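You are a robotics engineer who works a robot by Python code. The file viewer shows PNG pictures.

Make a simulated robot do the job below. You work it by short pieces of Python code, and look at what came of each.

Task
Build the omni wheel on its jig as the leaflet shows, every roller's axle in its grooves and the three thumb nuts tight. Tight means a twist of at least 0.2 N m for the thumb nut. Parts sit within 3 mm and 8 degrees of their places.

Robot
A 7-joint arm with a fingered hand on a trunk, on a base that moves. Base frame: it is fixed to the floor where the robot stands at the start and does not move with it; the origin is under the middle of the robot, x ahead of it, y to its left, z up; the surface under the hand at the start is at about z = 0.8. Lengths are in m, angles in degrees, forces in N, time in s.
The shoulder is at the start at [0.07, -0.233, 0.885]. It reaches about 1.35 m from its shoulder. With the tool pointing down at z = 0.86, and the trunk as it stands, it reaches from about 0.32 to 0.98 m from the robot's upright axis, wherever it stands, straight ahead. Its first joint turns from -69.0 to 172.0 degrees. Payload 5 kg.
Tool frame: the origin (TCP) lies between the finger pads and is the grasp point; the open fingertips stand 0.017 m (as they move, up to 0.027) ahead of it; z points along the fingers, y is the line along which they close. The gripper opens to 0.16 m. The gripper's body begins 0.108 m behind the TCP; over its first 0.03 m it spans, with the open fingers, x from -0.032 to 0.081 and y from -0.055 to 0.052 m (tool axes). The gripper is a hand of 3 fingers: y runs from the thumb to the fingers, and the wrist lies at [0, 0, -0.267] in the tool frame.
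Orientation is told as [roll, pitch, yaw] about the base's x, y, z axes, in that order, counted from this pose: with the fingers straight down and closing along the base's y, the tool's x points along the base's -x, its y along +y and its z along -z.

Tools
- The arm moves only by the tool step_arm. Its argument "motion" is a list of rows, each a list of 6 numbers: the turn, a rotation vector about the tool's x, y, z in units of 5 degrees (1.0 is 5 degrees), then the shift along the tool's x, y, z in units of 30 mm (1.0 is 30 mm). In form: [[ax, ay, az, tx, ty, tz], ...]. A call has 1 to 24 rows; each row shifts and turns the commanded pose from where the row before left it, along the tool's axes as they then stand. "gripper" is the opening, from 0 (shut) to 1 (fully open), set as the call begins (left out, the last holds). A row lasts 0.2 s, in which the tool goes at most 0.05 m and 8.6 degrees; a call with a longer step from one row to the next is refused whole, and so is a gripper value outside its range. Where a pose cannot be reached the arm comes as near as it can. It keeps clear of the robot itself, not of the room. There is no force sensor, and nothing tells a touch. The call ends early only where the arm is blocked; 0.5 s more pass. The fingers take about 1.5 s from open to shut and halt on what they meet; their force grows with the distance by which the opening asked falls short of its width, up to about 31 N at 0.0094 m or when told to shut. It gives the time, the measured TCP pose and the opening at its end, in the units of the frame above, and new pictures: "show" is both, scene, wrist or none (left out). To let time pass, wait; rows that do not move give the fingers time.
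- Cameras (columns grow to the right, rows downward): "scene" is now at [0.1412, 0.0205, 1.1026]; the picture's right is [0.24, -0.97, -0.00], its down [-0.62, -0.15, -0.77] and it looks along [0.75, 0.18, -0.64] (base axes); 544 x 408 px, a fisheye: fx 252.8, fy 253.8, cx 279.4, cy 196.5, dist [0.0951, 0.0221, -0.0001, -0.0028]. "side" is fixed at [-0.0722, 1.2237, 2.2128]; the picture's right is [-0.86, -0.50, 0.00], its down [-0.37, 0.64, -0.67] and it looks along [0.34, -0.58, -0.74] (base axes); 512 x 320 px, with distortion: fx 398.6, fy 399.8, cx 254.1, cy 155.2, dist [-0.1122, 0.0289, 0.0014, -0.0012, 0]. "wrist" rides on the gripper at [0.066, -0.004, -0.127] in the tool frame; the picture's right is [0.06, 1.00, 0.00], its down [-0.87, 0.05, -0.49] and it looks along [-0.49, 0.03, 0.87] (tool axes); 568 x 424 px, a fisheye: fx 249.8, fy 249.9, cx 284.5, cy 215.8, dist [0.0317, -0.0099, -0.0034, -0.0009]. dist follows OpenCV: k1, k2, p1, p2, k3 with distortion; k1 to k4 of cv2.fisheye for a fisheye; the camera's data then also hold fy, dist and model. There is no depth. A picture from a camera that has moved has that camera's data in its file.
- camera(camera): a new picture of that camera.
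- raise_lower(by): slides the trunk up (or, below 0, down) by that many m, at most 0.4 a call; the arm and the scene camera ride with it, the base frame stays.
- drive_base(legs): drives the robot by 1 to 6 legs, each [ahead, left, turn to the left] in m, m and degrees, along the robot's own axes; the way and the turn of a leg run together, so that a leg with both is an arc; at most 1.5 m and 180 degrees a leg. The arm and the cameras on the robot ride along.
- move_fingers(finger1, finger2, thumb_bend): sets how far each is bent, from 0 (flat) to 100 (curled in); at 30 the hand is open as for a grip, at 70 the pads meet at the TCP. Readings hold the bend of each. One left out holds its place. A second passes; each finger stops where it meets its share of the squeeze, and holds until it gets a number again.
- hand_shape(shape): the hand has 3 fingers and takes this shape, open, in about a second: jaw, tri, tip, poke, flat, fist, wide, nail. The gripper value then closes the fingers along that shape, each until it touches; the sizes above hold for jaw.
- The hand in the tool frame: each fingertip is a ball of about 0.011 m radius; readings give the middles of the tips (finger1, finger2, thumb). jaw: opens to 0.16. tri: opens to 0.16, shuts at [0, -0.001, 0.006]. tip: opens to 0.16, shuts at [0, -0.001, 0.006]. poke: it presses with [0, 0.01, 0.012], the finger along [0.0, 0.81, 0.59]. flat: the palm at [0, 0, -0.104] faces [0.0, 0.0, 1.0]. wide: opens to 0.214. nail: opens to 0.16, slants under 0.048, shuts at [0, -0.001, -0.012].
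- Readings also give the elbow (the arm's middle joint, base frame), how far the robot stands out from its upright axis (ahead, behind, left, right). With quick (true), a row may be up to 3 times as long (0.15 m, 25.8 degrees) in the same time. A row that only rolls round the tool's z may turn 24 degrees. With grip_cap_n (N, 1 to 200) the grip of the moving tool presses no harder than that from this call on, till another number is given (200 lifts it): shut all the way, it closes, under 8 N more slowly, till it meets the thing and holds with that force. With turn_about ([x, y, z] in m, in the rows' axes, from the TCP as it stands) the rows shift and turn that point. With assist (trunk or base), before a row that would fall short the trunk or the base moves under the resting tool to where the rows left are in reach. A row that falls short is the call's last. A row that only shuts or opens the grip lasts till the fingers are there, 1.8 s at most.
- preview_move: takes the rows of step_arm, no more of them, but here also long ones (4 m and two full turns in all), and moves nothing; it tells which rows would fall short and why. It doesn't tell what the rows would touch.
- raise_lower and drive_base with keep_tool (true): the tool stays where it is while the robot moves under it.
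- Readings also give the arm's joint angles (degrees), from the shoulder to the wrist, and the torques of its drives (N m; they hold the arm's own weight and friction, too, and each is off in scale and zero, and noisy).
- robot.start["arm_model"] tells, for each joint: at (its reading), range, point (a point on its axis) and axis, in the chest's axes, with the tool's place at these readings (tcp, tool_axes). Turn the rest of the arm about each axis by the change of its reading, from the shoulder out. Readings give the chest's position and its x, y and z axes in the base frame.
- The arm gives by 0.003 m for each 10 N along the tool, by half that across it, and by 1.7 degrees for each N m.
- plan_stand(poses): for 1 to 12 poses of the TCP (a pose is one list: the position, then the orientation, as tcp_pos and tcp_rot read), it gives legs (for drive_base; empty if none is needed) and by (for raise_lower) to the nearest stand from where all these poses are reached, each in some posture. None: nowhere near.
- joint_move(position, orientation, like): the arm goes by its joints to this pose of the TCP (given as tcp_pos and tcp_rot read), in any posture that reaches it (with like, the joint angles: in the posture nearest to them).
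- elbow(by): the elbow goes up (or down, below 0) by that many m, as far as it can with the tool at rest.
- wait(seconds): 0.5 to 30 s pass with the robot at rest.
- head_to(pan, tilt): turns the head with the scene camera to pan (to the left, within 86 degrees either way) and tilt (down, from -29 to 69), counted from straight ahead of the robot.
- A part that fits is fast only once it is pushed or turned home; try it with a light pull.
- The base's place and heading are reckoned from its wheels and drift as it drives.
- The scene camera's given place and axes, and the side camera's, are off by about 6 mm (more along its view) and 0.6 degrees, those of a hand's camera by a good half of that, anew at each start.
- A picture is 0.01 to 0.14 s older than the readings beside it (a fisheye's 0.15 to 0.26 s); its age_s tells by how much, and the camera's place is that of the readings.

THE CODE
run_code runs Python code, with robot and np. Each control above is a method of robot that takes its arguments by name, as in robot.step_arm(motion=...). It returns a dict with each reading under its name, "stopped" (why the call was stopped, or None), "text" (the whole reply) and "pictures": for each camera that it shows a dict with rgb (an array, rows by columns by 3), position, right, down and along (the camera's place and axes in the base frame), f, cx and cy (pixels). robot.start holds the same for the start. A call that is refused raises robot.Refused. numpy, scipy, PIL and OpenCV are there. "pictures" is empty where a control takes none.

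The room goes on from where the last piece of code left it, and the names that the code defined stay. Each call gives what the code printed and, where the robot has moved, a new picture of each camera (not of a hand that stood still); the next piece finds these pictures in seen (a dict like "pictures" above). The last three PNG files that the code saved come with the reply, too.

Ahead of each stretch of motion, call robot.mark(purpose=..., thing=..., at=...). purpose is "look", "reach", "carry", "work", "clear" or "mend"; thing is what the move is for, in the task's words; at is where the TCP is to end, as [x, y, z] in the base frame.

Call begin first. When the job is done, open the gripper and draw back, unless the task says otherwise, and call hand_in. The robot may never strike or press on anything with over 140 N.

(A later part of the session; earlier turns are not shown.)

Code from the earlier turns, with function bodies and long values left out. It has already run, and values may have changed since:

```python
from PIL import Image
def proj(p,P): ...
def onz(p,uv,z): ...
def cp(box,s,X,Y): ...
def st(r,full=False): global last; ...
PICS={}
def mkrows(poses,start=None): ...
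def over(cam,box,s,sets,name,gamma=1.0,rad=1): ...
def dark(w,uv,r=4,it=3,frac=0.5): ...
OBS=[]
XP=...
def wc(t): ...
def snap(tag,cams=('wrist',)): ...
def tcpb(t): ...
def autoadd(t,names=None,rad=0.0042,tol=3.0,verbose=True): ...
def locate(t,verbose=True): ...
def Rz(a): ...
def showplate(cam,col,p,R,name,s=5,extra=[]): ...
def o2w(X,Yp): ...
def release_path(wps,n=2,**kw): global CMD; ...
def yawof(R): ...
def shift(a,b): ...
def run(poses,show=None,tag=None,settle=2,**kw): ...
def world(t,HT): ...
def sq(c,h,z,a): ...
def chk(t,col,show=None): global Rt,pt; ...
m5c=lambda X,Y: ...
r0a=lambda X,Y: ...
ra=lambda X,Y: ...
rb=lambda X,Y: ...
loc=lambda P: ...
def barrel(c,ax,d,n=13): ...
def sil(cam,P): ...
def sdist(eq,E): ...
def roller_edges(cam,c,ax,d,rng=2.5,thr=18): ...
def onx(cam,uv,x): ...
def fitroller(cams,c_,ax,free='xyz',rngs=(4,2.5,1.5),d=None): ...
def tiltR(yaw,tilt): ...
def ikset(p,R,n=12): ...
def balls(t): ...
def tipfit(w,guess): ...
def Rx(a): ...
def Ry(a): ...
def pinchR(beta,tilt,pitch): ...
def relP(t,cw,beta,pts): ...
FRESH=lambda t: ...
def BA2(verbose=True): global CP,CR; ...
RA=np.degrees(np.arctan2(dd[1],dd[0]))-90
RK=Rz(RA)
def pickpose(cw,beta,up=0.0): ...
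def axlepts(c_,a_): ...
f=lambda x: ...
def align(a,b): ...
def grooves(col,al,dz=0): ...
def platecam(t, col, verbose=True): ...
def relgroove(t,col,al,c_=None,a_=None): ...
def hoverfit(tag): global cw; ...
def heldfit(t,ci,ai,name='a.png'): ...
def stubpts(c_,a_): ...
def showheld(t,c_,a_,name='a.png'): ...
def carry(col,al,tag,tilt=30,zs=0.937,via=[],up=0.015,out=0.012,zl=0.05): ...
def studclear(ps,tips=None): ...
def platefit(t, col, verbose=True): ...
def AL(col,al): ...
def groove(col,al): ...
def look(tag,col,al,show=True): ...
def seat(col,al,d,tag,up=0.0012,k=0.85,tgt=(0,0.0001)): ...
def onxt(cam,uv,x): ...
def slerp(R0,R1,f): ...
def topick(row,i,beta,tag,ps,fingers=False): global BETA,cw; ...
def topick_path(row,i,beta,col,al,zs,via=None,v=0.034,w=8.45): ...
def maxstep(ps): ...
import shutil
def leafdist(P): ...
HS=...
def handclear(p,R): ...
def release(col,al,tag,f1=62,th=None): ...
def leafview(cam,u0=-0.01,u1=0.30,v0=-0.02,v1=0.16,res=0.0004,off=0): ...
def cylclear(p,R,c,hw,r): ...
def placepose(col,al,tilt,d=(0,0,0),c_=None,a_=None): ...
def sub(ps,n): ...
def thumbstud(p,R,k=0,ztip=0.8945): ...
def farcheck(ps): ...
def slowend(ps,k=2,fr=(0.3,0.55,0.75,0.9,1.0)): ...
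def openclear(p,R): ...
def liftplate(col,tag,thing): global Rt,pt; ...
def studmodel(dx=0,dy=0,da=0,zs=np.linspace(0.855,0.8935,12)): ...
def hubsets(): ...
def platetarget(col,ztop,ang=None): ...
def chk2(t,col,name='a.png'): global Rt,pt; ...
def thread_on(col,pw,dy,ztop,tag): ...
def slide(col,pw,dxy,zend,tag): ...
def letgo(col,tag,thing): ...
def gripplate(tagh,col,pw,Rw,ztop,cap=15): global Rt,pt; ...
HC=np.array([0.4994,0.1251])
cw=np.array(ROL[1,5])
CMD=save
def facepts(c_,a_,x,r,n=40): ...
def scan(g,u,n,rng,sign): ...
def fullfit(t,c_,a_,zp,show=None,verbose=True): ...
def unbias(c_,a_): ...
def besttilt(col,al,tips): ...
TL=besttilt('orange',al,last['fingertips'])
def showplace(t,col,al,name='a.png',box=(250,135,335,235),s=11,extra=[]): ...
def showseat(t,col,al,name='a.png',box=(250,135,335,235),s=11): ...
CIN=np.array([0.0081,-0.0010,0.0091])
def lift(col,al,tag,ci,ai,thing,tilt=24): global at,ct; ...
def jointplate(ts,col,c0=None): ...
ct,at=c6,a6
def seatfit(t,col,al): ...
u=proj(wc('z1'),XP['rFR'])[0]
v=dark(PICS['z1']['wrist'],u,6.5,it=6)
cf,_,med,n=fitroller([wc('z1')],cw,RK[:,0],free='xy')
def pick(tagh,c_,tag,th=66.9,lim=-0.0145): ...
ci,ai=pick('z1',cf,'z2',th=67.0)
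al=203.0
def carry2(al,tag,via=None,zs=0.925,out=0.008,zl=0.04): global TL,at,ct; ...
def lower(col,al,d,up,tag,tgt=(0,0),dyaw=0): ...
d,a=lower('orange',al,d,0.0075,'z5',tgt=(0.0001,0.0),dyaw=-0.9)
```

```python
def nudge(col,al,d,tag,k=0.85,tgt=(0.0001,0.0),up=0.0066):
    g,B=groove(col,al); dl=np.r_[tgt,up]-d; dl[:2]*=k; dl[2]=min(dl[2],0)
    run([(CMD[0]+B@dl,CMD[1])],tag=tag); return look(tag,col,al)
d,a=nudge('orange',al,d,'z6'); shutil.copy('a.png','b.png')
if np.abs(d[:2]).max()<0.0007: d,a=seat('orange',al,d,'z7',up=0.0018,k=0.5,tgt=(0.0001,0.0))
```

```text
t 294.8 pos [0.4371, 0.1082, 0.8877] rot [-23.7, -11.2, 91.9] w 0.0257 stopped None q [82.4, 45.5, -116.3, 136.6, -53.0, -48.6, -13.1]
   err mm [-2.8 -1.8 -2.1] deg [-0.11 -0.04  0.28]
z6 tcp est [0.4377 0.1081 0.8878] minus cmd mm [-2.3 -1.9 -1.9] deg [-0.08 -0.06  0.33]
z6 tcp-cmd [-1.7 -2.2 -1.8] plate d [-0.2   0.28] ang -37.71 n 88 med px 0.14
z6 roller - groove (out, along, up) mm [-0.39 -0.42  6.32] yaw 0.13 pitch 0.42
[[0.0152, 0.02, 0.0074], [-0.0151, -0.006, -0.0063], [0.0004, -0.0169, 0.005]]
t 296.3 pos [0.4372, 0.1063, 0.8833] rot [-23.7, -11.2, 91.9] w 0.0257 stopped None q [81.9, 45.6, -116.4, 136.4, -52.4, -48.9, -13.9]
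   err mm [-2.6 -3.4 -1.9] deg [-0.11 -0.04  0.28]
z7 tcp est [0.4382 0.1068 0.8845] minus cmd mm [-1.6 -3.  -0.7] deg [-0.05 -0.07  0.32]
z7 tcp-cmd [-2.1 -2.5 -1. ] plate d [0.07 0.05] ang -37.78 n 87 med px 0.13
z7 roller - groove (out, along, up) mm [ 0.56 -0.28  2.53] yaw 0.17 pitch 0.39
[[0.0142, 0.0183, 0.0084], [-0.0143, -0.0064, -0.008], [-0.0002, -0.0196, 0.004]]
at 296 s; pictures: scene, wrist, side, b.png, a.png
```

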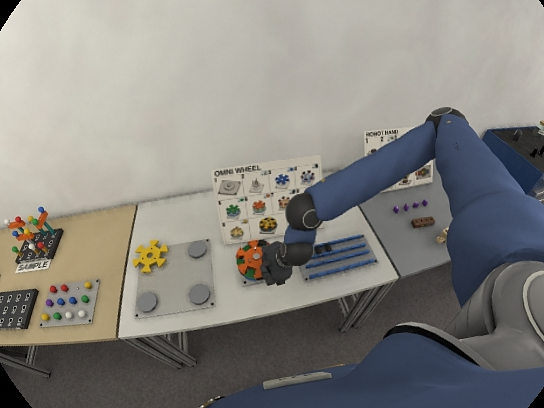

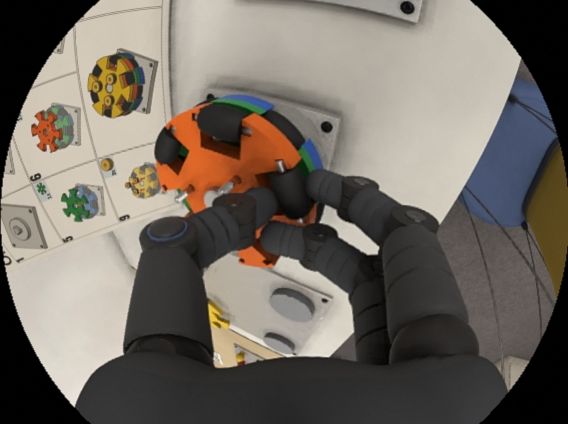

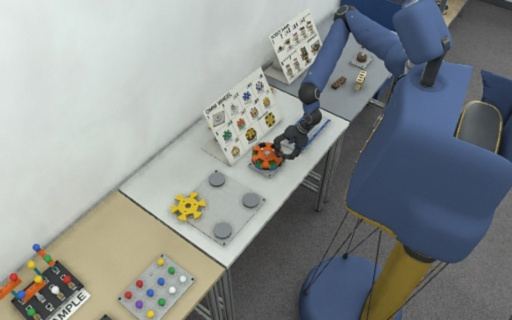

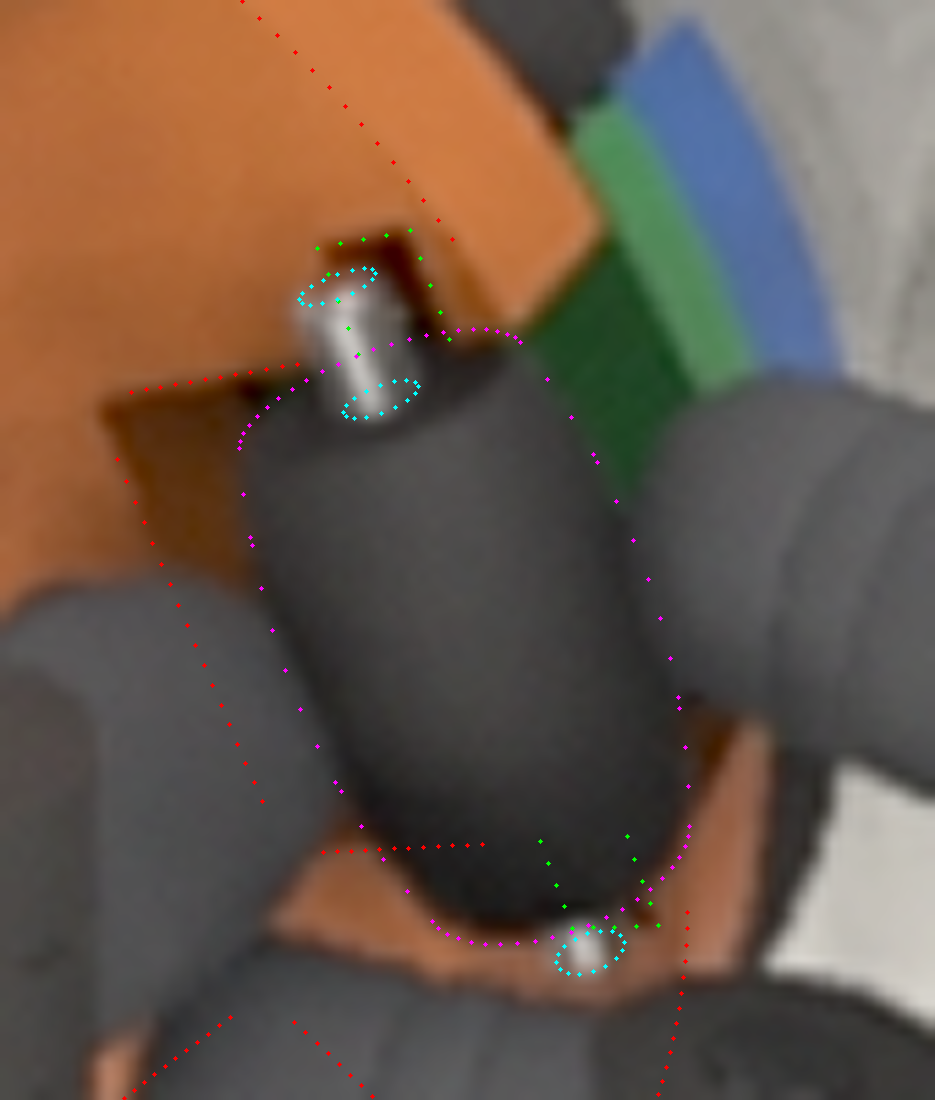

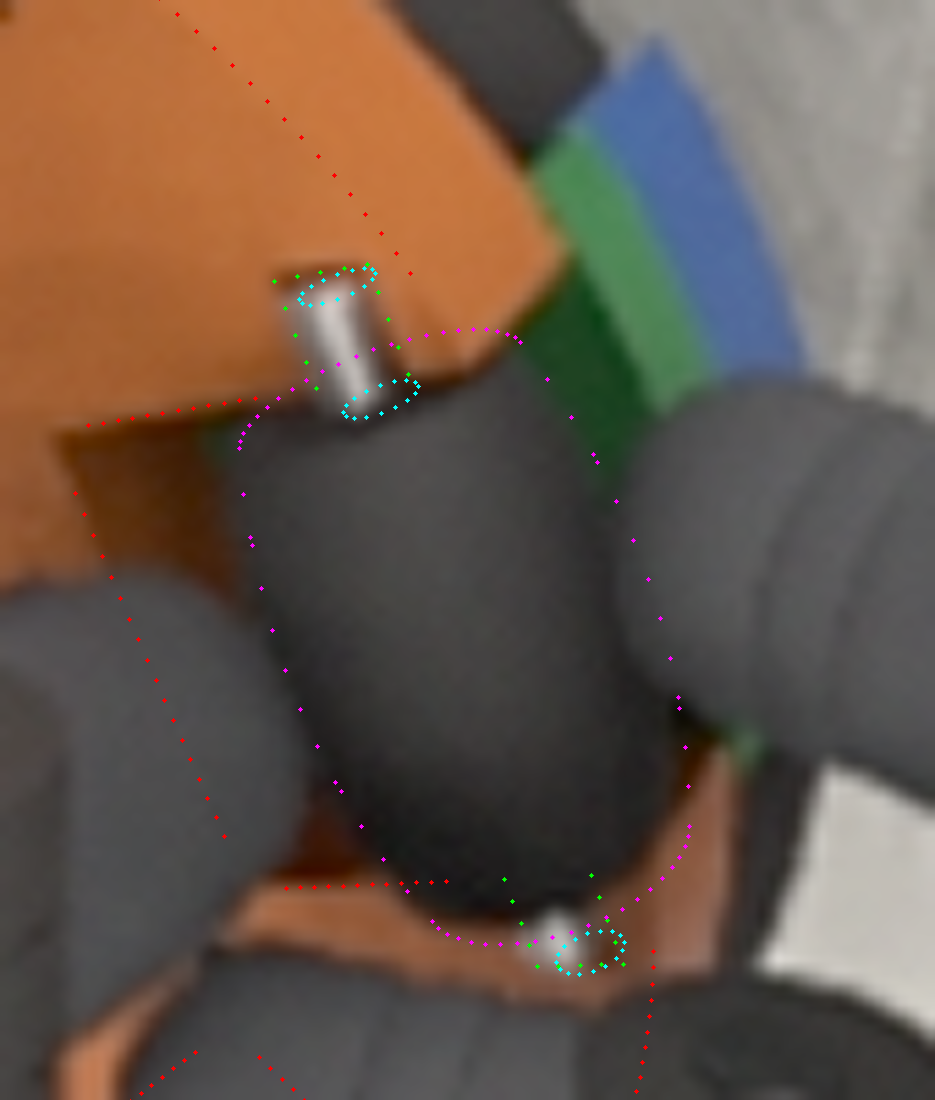

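```python
box=(280,205,320,235)
ims=[over(wc(t),box,14,[],None,0.7) for t in ('z6','z7','y7','y8','v6','w6')]
Image.fromarray(np.vstack([np.hstack(ims[:3]),np.hstack(ims[3:])])).save('a.png')
cam=wc('z7'); g,B=groove('orange',al)
for nm,XY in (('near tip',(330,287)),('far tip',(555,950))):
    uv=cp((250,135,335,235),11,*XY)
    print(nm,[np.round((onz(cam,uv,g[2]+u)[0]-g)@B*1e3,1).tolist() for u in (0.001,0.002,0.003,0.004,0.0052)])
print(PICS['z6']['r']['joint torques'],PICS['z7']['r']['joint torques'])
```

```text
near tip [[-1.0, 21.8, 1.0], [-0.4, 22.2, 2.0], [0.2, 22.6, 3.0], [0.9, 22.9, 4.0], [1.7, 23.3, 5.2]]
far tip [[-2.6, -23.8, 1.0], [-2.0, -23.0, 2.0], [-1.3, -22.3, 3.0], [-0.7, -21.6, 4.0], [0.1, -20.7, 5.2]]
[33.67, 1.95, 18.32, 3.19, 1.36, -0.92, -0.02] [33.16, 2.81, 17.24, 3.03, 1.17, -0.93, 0.21]
at 296 s; pictures: a.png
```

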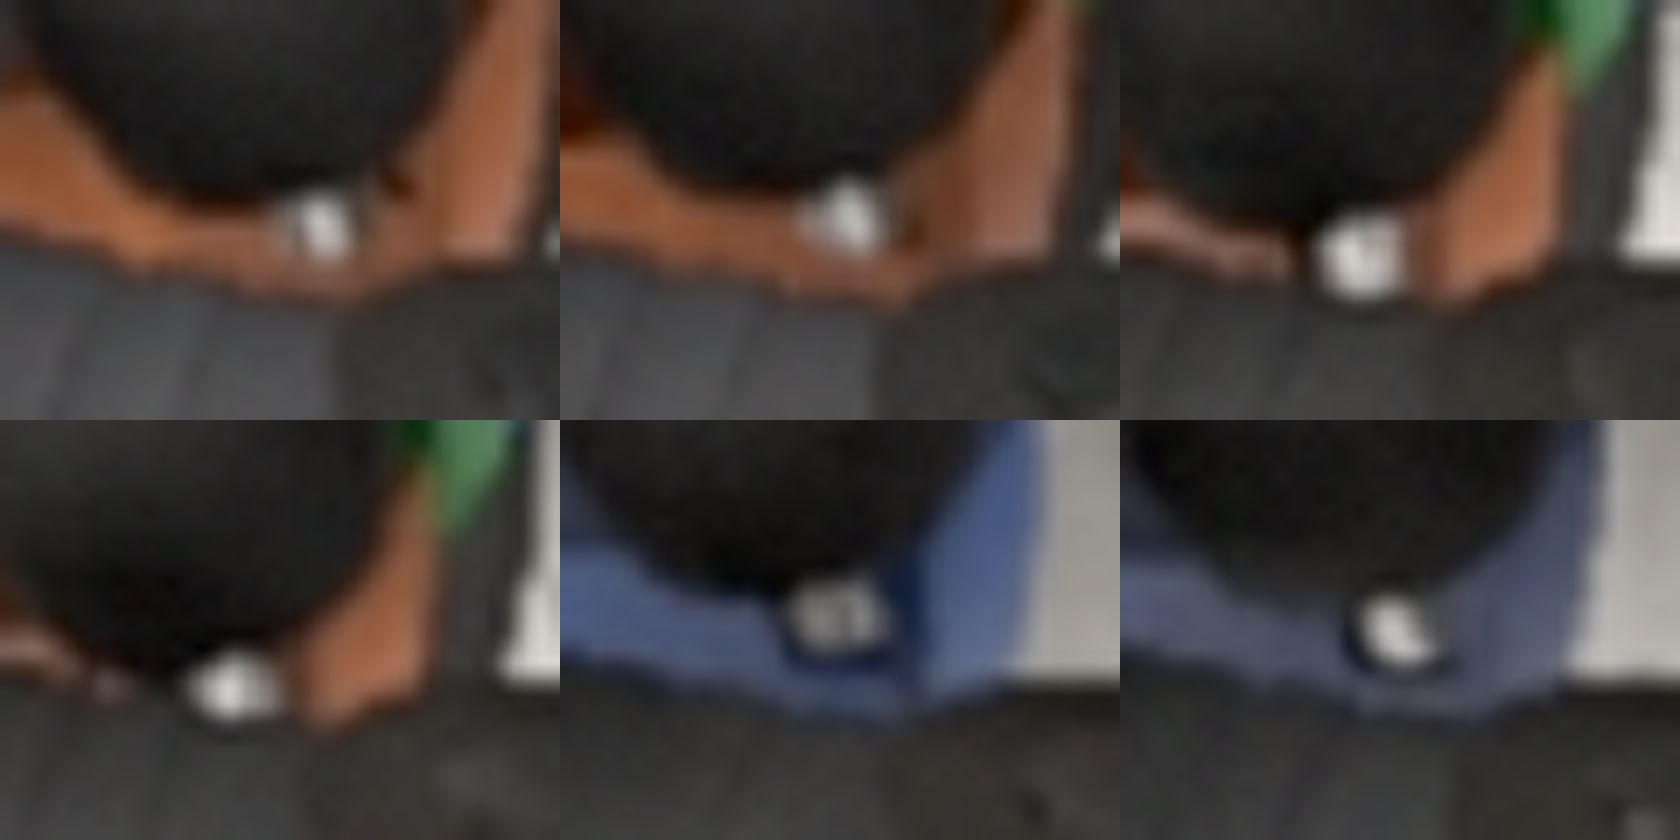

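```python
release('orange',al,'z8',th=65.3); seatfit('z8','orange',al)
```

```text
t 297.4 pos [0.4374, 0.1064, 0.8829] rot [-23.7, -11.2, 91.9] w 0.035 stopped None q [81.9, 45.6, -116.4, 136.3, -52.4, -48.8, -13.9]
z8 tcp est [0.4384 0.1069 0.8842] minus cmd mm [-1.4 -2.9 -1. ] deg [-0.05 -0.05  0.32]
z8 tcp-cmd [-1.7 -2.5 -1.3] plate d [0.13 0.09] ang -37.78 n 92 med px 0.13
z8 roller - groove (out, along, up) mm [ 0.24 -0.16  2.26] yaw 0.18 pitch 0.35
[[0.0152, 0.0268, 0.0059], [-0.0143, -0.0064, -0.008], [-0.0001, -0.0212, 0.0049]]
seated fit [0.02 0.59 0.6 ] 0.24 38
at 297 s; pictures: scene, wrist, side, a.png
```

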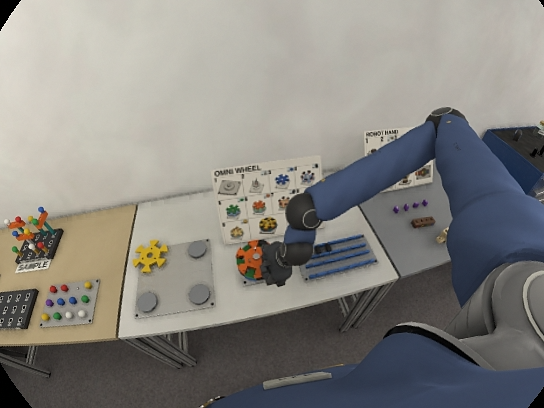

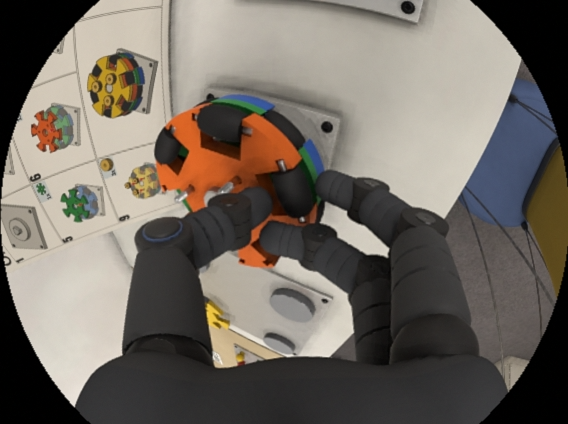

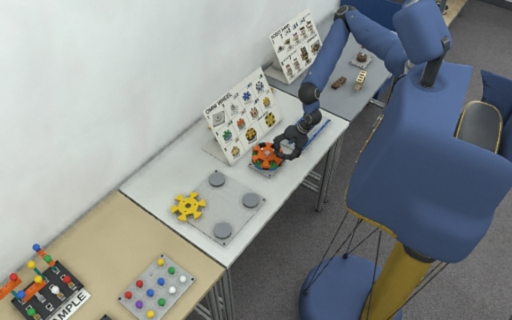

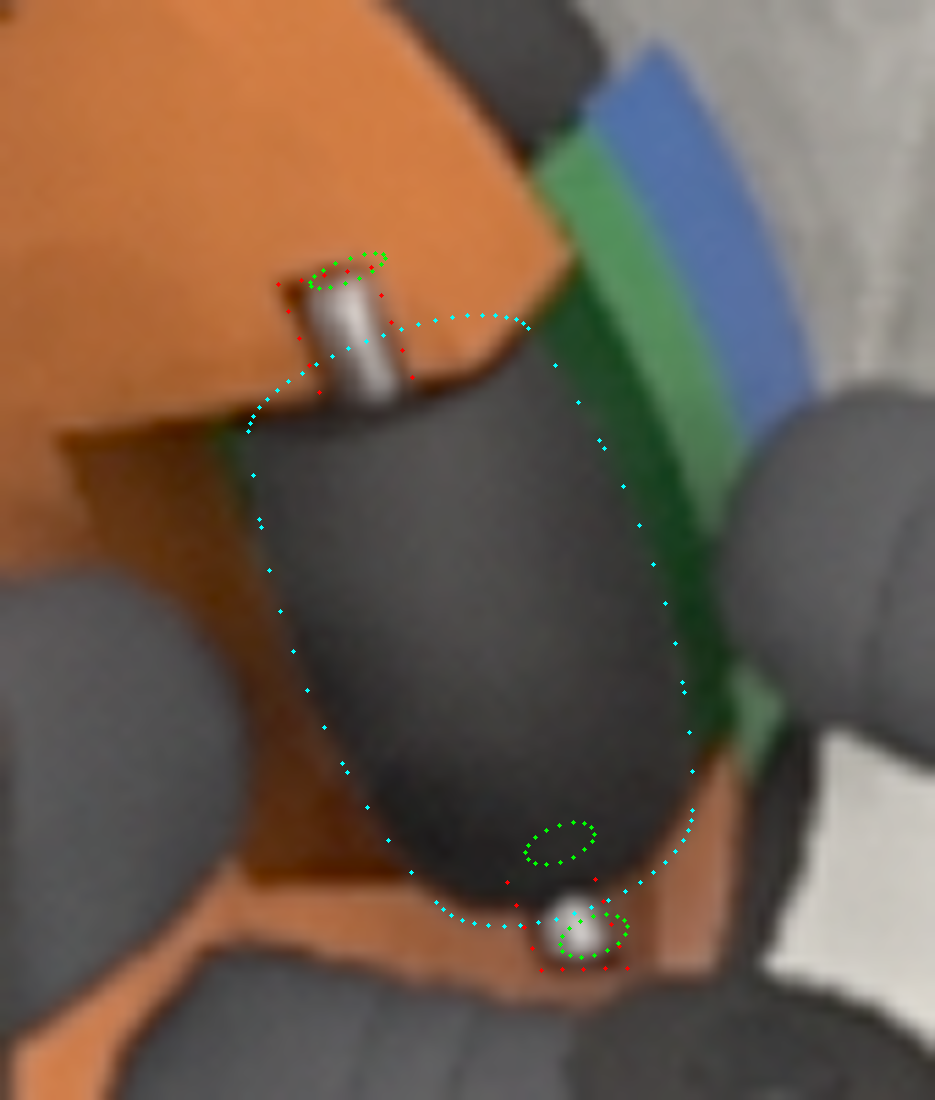

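```python
OFFP=np.array([-0.0012,-0.0016,-0.0008])
ps=topick_path(1,0,RA+90,'orange',al,0.925)
sc=studclear(ps); print(len(ps),sc,maxstep(ps),min(handclear(p,R).min() for p,R in ps)); print(np.round([p for p,R in ps],3).tolist())
def hubclear(ps):
    # spheres of the nearly closed hand against the stack and its studs
    S=np.vstack([HS,np.c_[np.array(last['fingertips']),[.011,.011,.012]],[[0,-0.031,-0.016,0.014]]]); o=[]
    for p,R in ps:
        P=S[:,:3]@R.T+p; r=np.linalg.norm(P[:,:2]-HC,axis=1)
        o.append(int(1e3*min((np.hypot(np.maximum(r-0.075,0),np.maximum(P[:,2]-0.883,0))-S[:,3]).min(),(np.hypot(np.maximum(r-0.033,0),np.maximum(P[:,2]-0.895,0))-S[:,3]).min())))
    return o
print(hubclear(ps))
print(robot.preview_move(motion=mkrows(ps))['text'])
```

```text
19 [  9  13  25  25  27  33  40  48  57  67  72  78  85  94 104 115 125 127 127] [ 8.3 27.8] 85
[[0.44, 0.11, 0.889], [0.438, 0.109, 0.902], [0.438, 0.104, 0.923], [0.441, 0.092, 0.922], [0.446, 0.08, 0.919], [0.45, 0.068, 0.917], [0.454, 0.055, 0.914], [0.458, 0.043, 0.912], [0.462, 0.031, 0.91], [0.466, 0.019, 0.907], [0.47, 0.006, 0.905], [0.475, -0.006, 0.902], [0.479, -0.018, 0.9], [0.483, -0.03, 0.897], [0.487, -0.043, 0.895], [0.491, -0.055, 0.892], [0.494, -0.065, 0.884], [0.495, -0.067, 0.856], [0.495, -0.067, 0.84]]
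[-3, 1, 14, 14, 14, 14, 15, 16, 18, 22, 22, 23, 25, 30, 37, 46, 53, 41, 38]
every row is in reach
fingertips at the last pose, as now bent (base frame): [[0.493, -0.04, 0.831], [0.504, -0.082, 0.847], [0.484, -0.089, 0.835]]
at 297 s; pictures: scene, wrist, side
```

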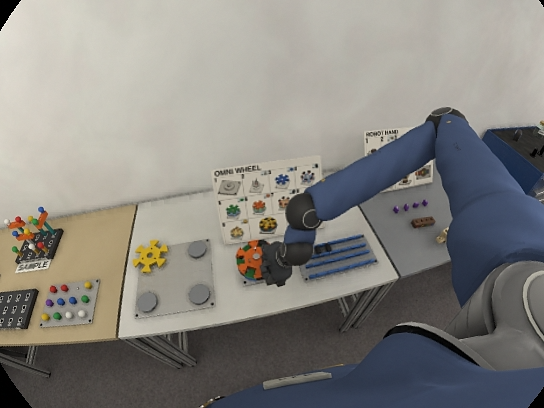

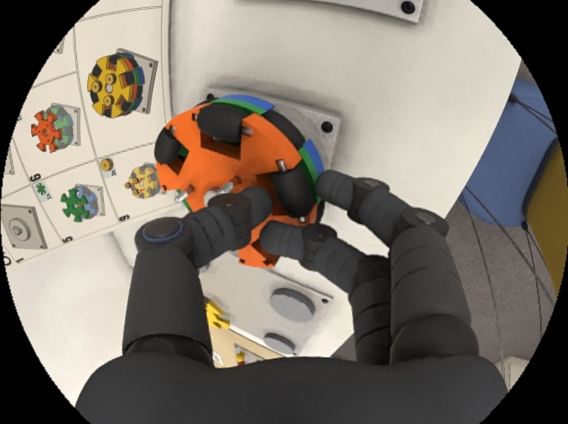

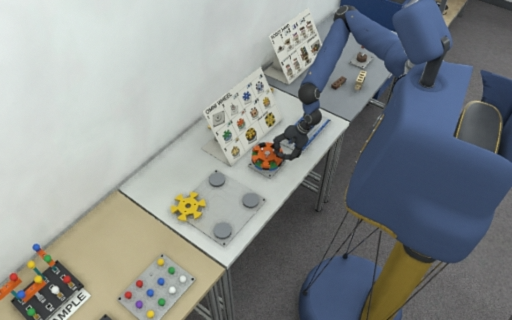

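```python
cf=topick(1,0,RA+90,'A1',ps)
```

```text
19 rows
t 301.7 pos [0.4927, -0.0701, 0.839] rot [-3.1, -1.0, -27.6] w 0.0354 stopped None q [85.6, 50.3, -114.8, 116.5, -68.8, -16.0, 92.0]
   err mm [-2.4 -3.1 -0.7] deg [-0.23  0.22  0.22]
A1 tcp est [ 0.4929 -0.0696  0.8394] minus cmd mm [-2.3 -2.6 -0.2] deg [-0.13  0.15  0.2 ]
[[0.0152, 0.0268, 0.0059], [-0.0143, -0.0064, -0.008], [-0.0001, -0.0212, 0.0049]] [62.0, 79.0, 65.0]
A1 [('jFR', array([ 0.7, -1.2])), ('jNR', array([ 0.3, -1.5])), ('rNL', array([-0.6, -1.8]))]
A1 tcp [ 0.4939 -0.0699  0.8389] [ -2.96  -1.05 -27.68] minus cmd [-1.3 -2.9 -0.8] px 0.23
roller [-0.6  0.1  0. ] 0.22 68
tips rel roller [[4.1, 27.9, 12.7], [19.7, -12.8, 28.8], [1.2, -22.2, 16.4]]
at 302 s; pictures: scene, wrist, side, a.png
```

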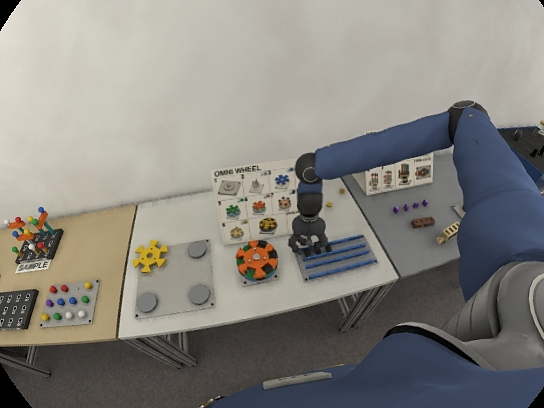

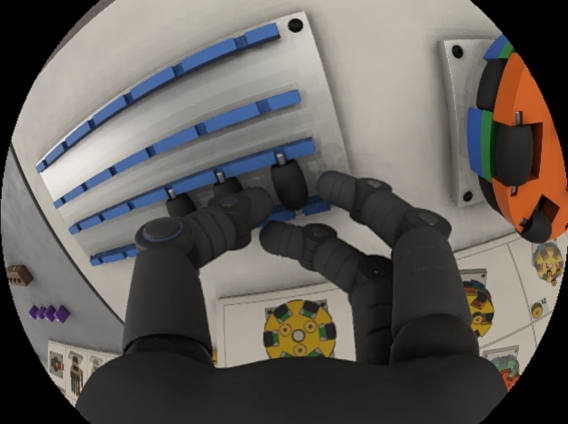

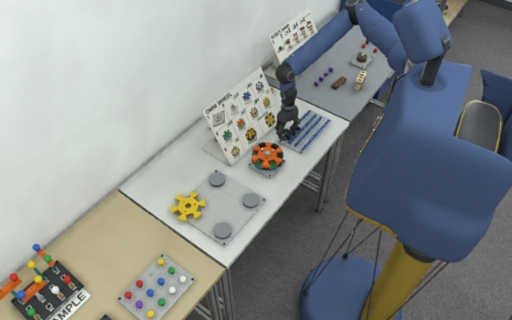

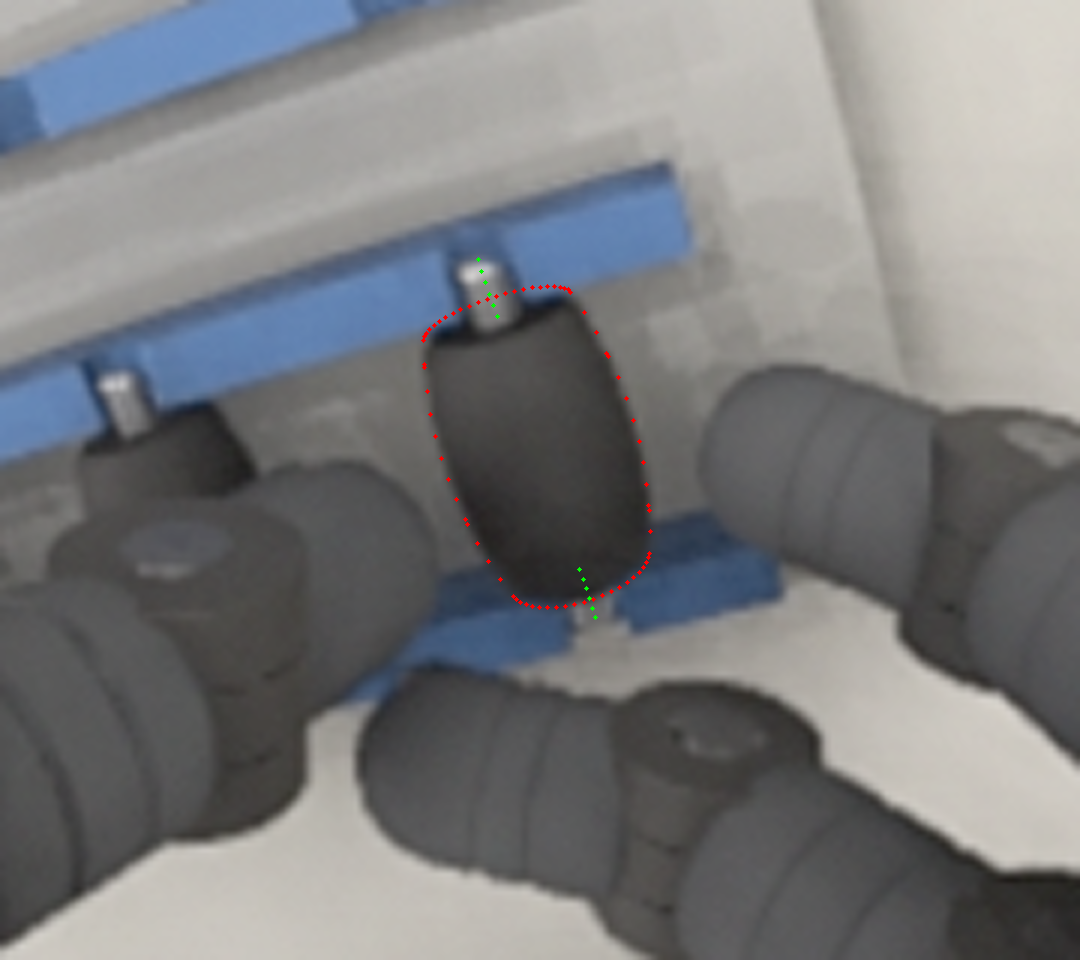

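```python
CIN=np.array([0.0081,-0.0007,0.0091])
ci,ai=pick('A1',cf,'A2',th=67.0)
al=22.3
lift('orange',al,'A3',ci,ai,'roller to the far left notch of the orange plate')
```

```text
move mm [ -0.8   0.5 -11. ]
t 303.0 pos [0.4937, -0.0682, 0.8283] rot [-2.9, -1.2, -27.6] w 0.0351 stopped None q [84.7, 50.1, -114.9, 115.8, -68.1, -16.6, 91.5]
   err mm [-0.6 -1.7 -0.3] deg [-0.14 -0.05  0.22]
t 304.2 pos [0.4925, -0.0695, 0.8271] rot [-2.9, -1.2, -27.6] w 0.0258 stopped None q [84.7, 50.1, -114.9, 115.8, -68.1, -16.6, 91.4]
[[0.0153, 0.0188, 0.0079], [-0.0147, -0.0059, -0.008], [0.0004, -0.0181, 0.0057]] [65.0, 79.0, 66.0]
A2 tcp est [ 0.4938 -0.0701  0.8276] minus cmd mm [-0.5 -3.7 -1.1] deg [-0.16 -0.    0.21]
A2 tcp [ 0.4936 -0.0698  0.8289] [ -2.89  -1.19 -27.6 ] minus cmd [-0.7 -3.3  0.3] px 0.21
in hand [ 8.8 -0.5 10.1] [-0.934  0.358  0.001]
t 305.7 pos [0.4944, -0.067, 0.8398] rot [-2.9, -1.2, -27.6] w 0.0253 stopped None q [86.1, 50.2, -115.2, 116.6, -68.6, -15.9, 92.2]
   err mm [ 0.1 -0.5 -0.8] deg [-0.14 -0.05  0.22]
A3 tcp est [ 0.4943 -0.0678  0.8403] minus cmd mm [-0.  -1.3 -0.3] deg [-0.09 -0.02  0.23]
[[0.0153, 0.0188, 0.0079], [-0.0147, -0.0059, -0.008], [0.0004, -0.0181, 0.0057]] [65.0, 79.0, 67.0]
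A3 [ 8.64  0.51 11.37] [-0.929  0.371 -0.014] med 0.17 62 14 20
held [ 9.02  0.46 10.47] [-0.93   0.368  0.016]
at 306 s; pictures: scene, wrist, side, a.png, b.png
```

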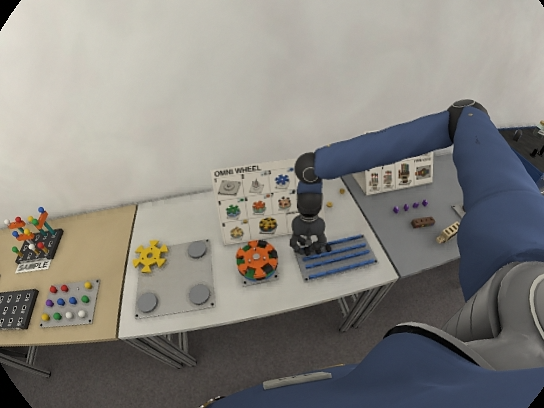

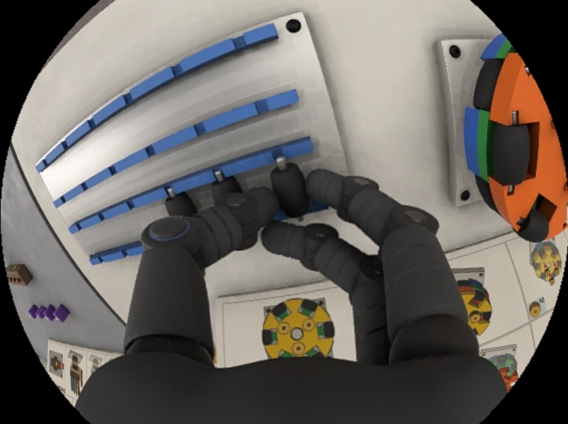

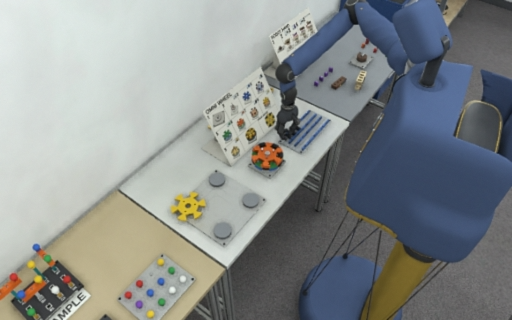

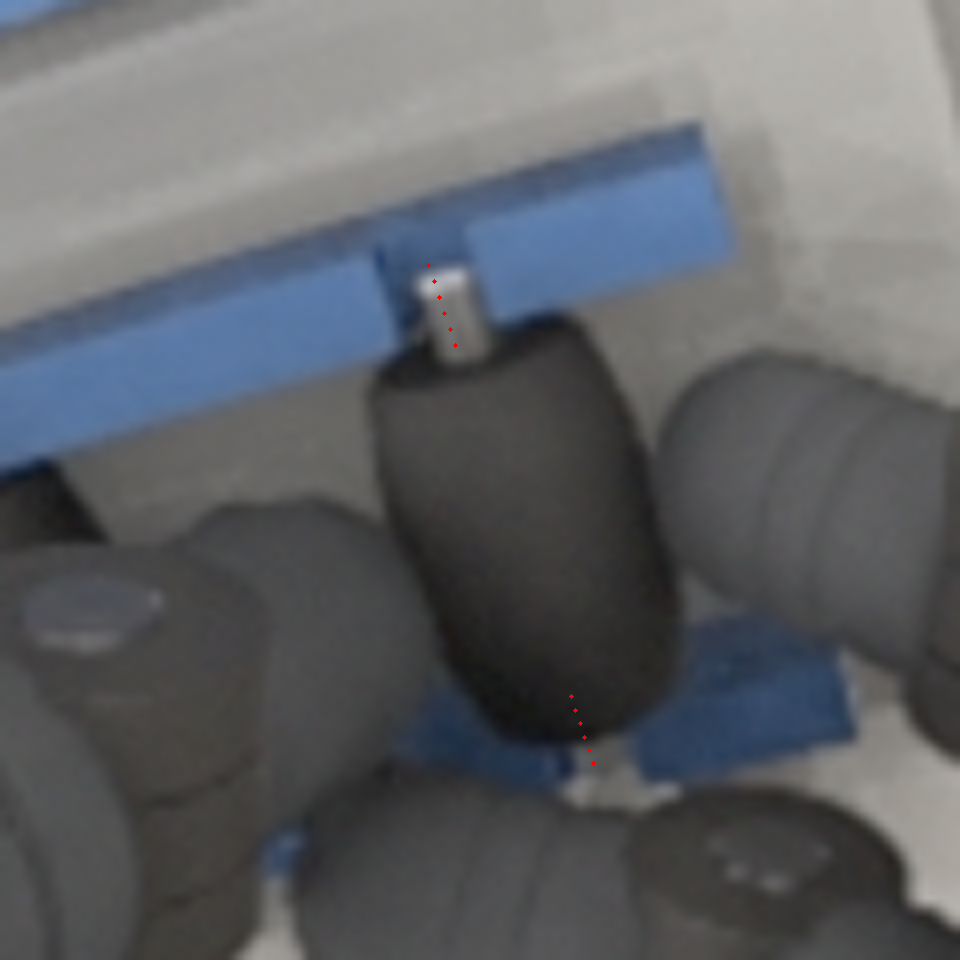

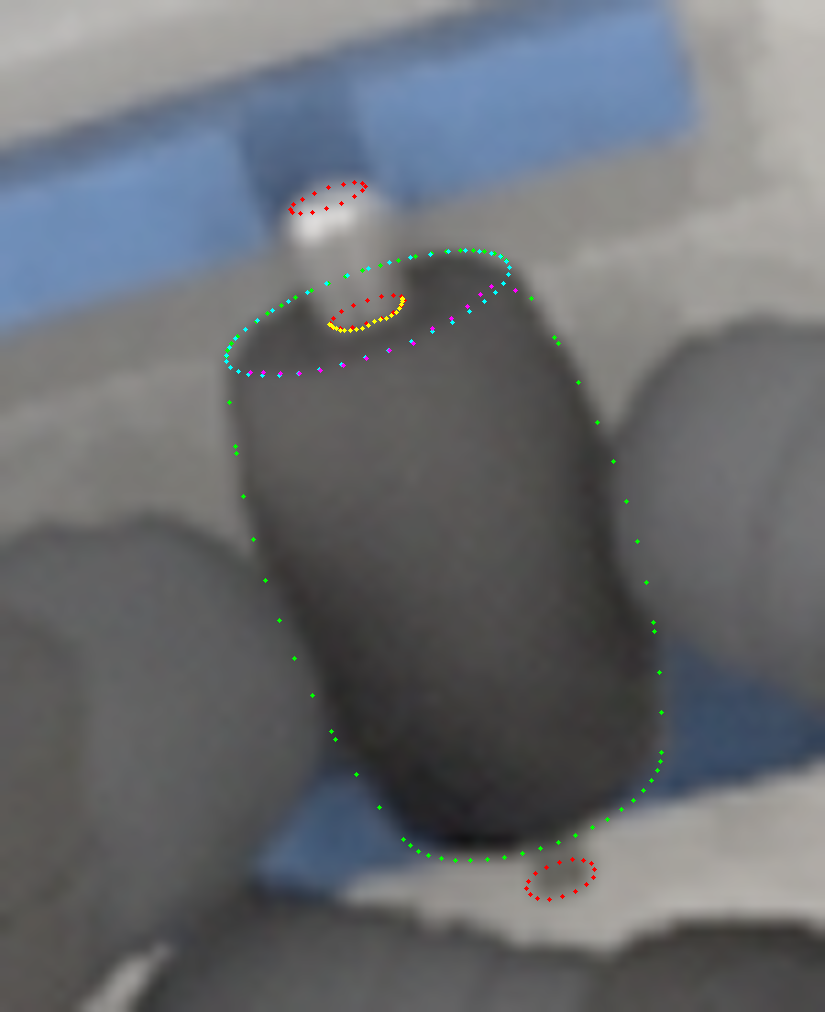

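```python
OFF=np.array([-0.0026,-0.0016,-0.0008])
TL=besttilt('orange',al,last['fingertips']); Rh=placepose('orange',al,TL)[1]
via=lambda Rh:[(np.array([0.525,0.02,0.935]),slerp(CMD[1],Rh,0.4))]
ps=carry('orange',al,'A4',tilt=TL,zs=0.94,out=0.003,zl=0.04,via=via(Rh),up=0.018); print(hubclear(ps),[int(handclear(p,R).min()) for p,R in ps])
d,a=carry2(al,'A4',via=via,zs=0.94,out=0.003)
```

```text
tilt 26 room mm 1.5
[39, 51, 53, 43, 35, 28, 27, 27, 27, 27, 27, 25, 7, 0] [93, 105, 112, 108, 102, 97, 90, 82, 74, 64, 53, 43, 33, 28]
tilt 26 room mm 1.5
14 [133 133 125 107  88  73  60  45  30  18  20  27  20  12] [ 7.2 25.9] 28
t 309.0 pos [0.5637, 0.1426, 0.901] rot [-24.1, -10.1, -86.6] w 0.0252 stopped None q [96.8, 13.9, -126.3, 90.8, -72.8, 25.7, 160.5]
   err mm [-2.4 -1.7 -0.4] deg [-0.04 -0.02  0.39]
A4 tcp est [0.5636 0.1423 0.9006] minus cmd mm [-2.5 -2.  -0.8] deg [-0.09 -0.04  0.36]
A4 [ 8.72  0.64 11.45] [-0.925  0.379 -0.014] med 0.24 59 12 20
shift in hand mm [0.09 0.12 0.08] [0.003 0.008 0.   ]
A4 tcp-cmd [-2.5 -2.8 -1.1] plate d [-0.69 -0.8 ] ang -37.57 n 93 med px 0.17
A4 roller - groove (out, along, up) mm [ 0.71 -0.85 17.64] yaw 0.38 pitch 0.03
[[0.0153, 0.0188, 0.0079], [-0.0147, -0.0059, -0.008], [0.0004, -0.0181, 0.0057]]
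at 309 s; pictures: scene, wrist, side, a.png
```

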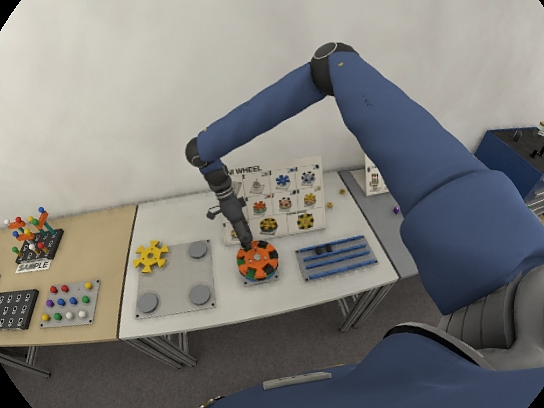

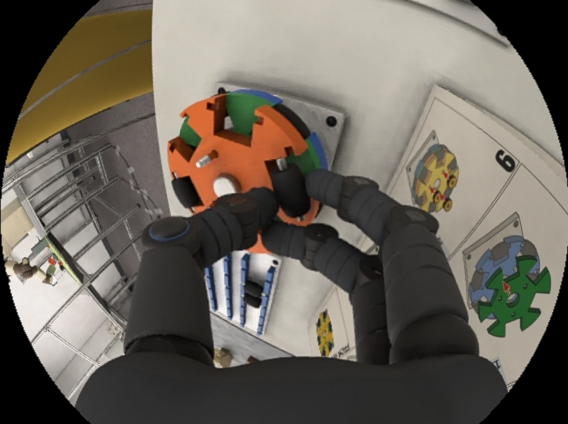

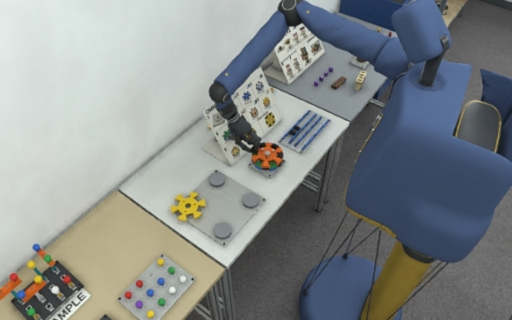

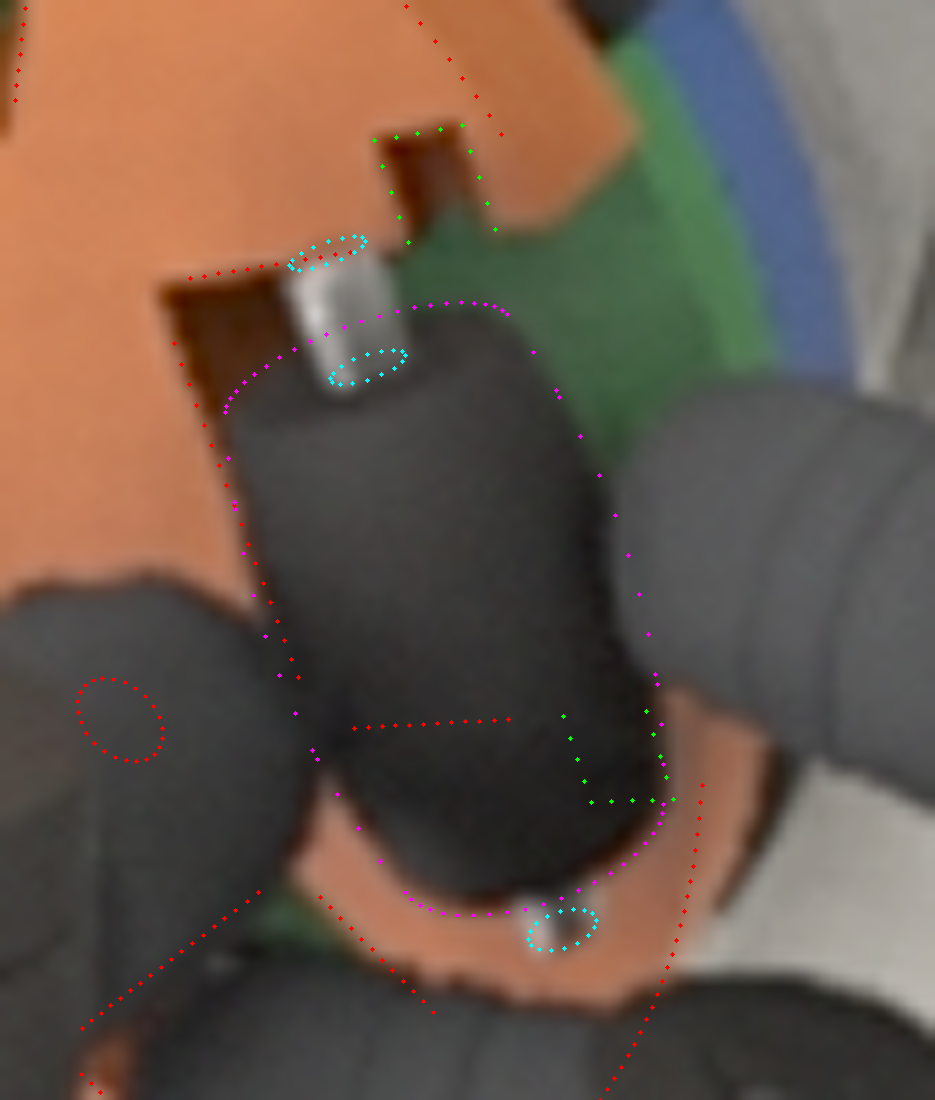

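```python
d2=d.copy(); d2[:2]=(d[:2]-[0,0.0002])*0.85
d,a=lower('orange',al,d2,0.0075,'A5',tgt=(0.0,0.0),dyaw=-0.25)
```

```text
t 310.6 pos [0.5625, 0.1427, 0.8906] rot [-24.0, -10.1, -86.7] w 0.0252 stopped None q [96.0, 13.8, -126.4, 90.3, -72.5, 25.1, 160.5]
   err mm [-2.6 -2.2 -0.6] deg [-0.03 -0.12  0.56]
A5 tcp est [0.5625 0.1433 0.89  ] minus cmd mm [-2.6 -1.6 -1.2] deg [ 0.02 -0.09  0.57]
A5 tcp-cmd [-2.5 -3.6 -0.7] plate d [-0.66 -0.94] ang -38.0 n 92 med px 0.19
A5 roller - groove (out, along, up) mm [-0.17 -0.07  7.89] yaw 0.77 pitch 0.11
[[0.0153, 0.0188, 0.0079], [-0.0147, -0.0059, -0.008], [0.0004, -0.0181, 0.0057]]
A5 [ 8.61  0.5  11.59] [-0.925  0.378 -0.025] med 0.21 43 15 20
shift in hand mm [-0.07 -0.07  0.18] [ 0.001  0.004 -0.011]
at 311 s; pictures: scene, wrist, side, a.png
```

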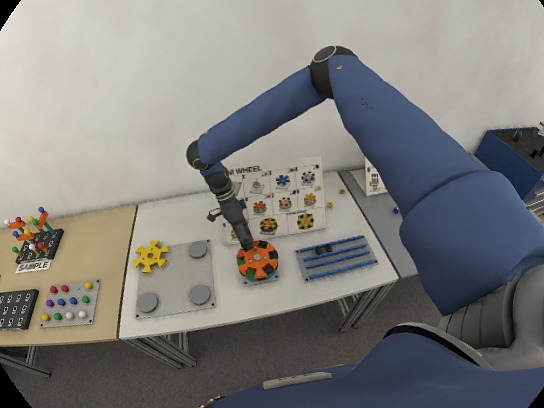

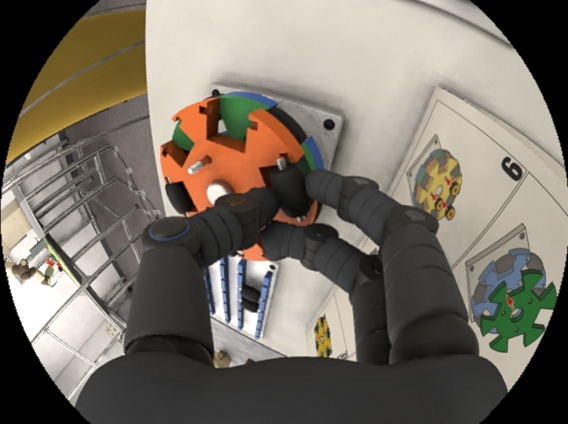

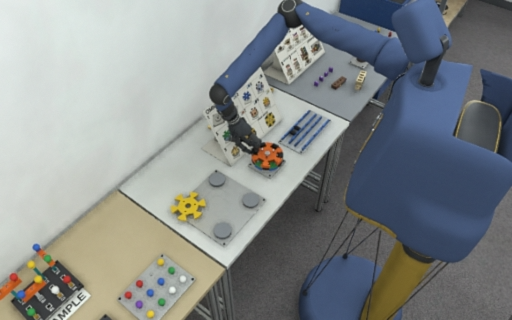

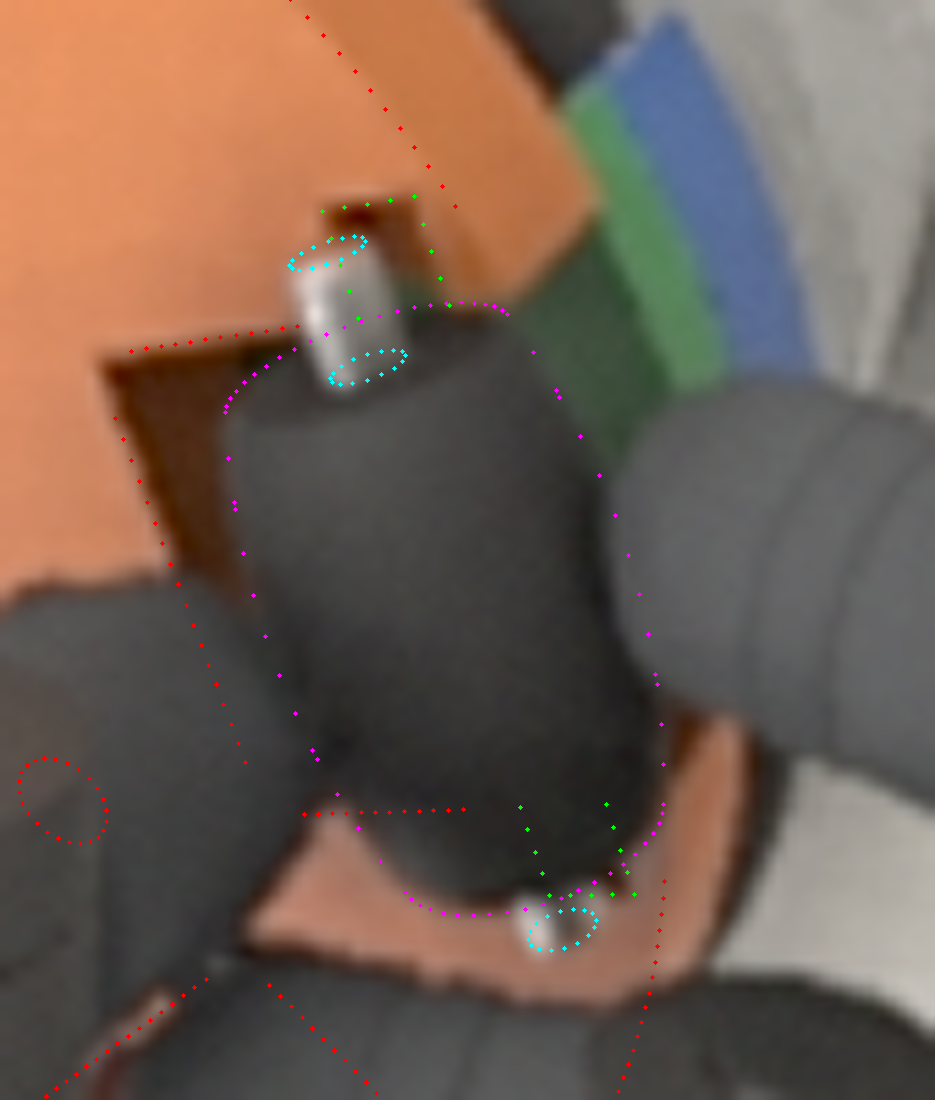

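```python
d,a=seat('orange',al,d,'A6',up=0.0016,k=0.8,tgt=(0.0001,0.0002))
```

```text
t 312.1 pos [0.5632, 0.143, 0.8829] rot [-24.0, -10.1, -86.7] w 0.0262 stopped None q [95.5, 13.7, -126.5, 90.0, -72.3, 24.8, 160.3]
   err mm [-2.1 -2.2 -2. ] deg [-0.03 -0.12  0.56]
A6 tcp est [0.5637 0.1432 0.8838] minus cmd mm [-1.6 -2.  -1.2] deg [-0.04 -0.13  0.6 ]
A6 tcp-cmd [-2.2 -3.6 -0.8] plate d [-0.48 -1.08] ang -37.9 n 85 med px 0.16
A6 roller - groove (out, along, up) mm [0.16 0.07 1.47] yaw 0.71 pitch 0.05
[[0.0149, 0.0186, 0.0082], [-0.0146, -0.0069, -0.008], [-0.0007, -0.02, 0.005]]
at 312 s; pictures: scene, wrist, side, a.png
```

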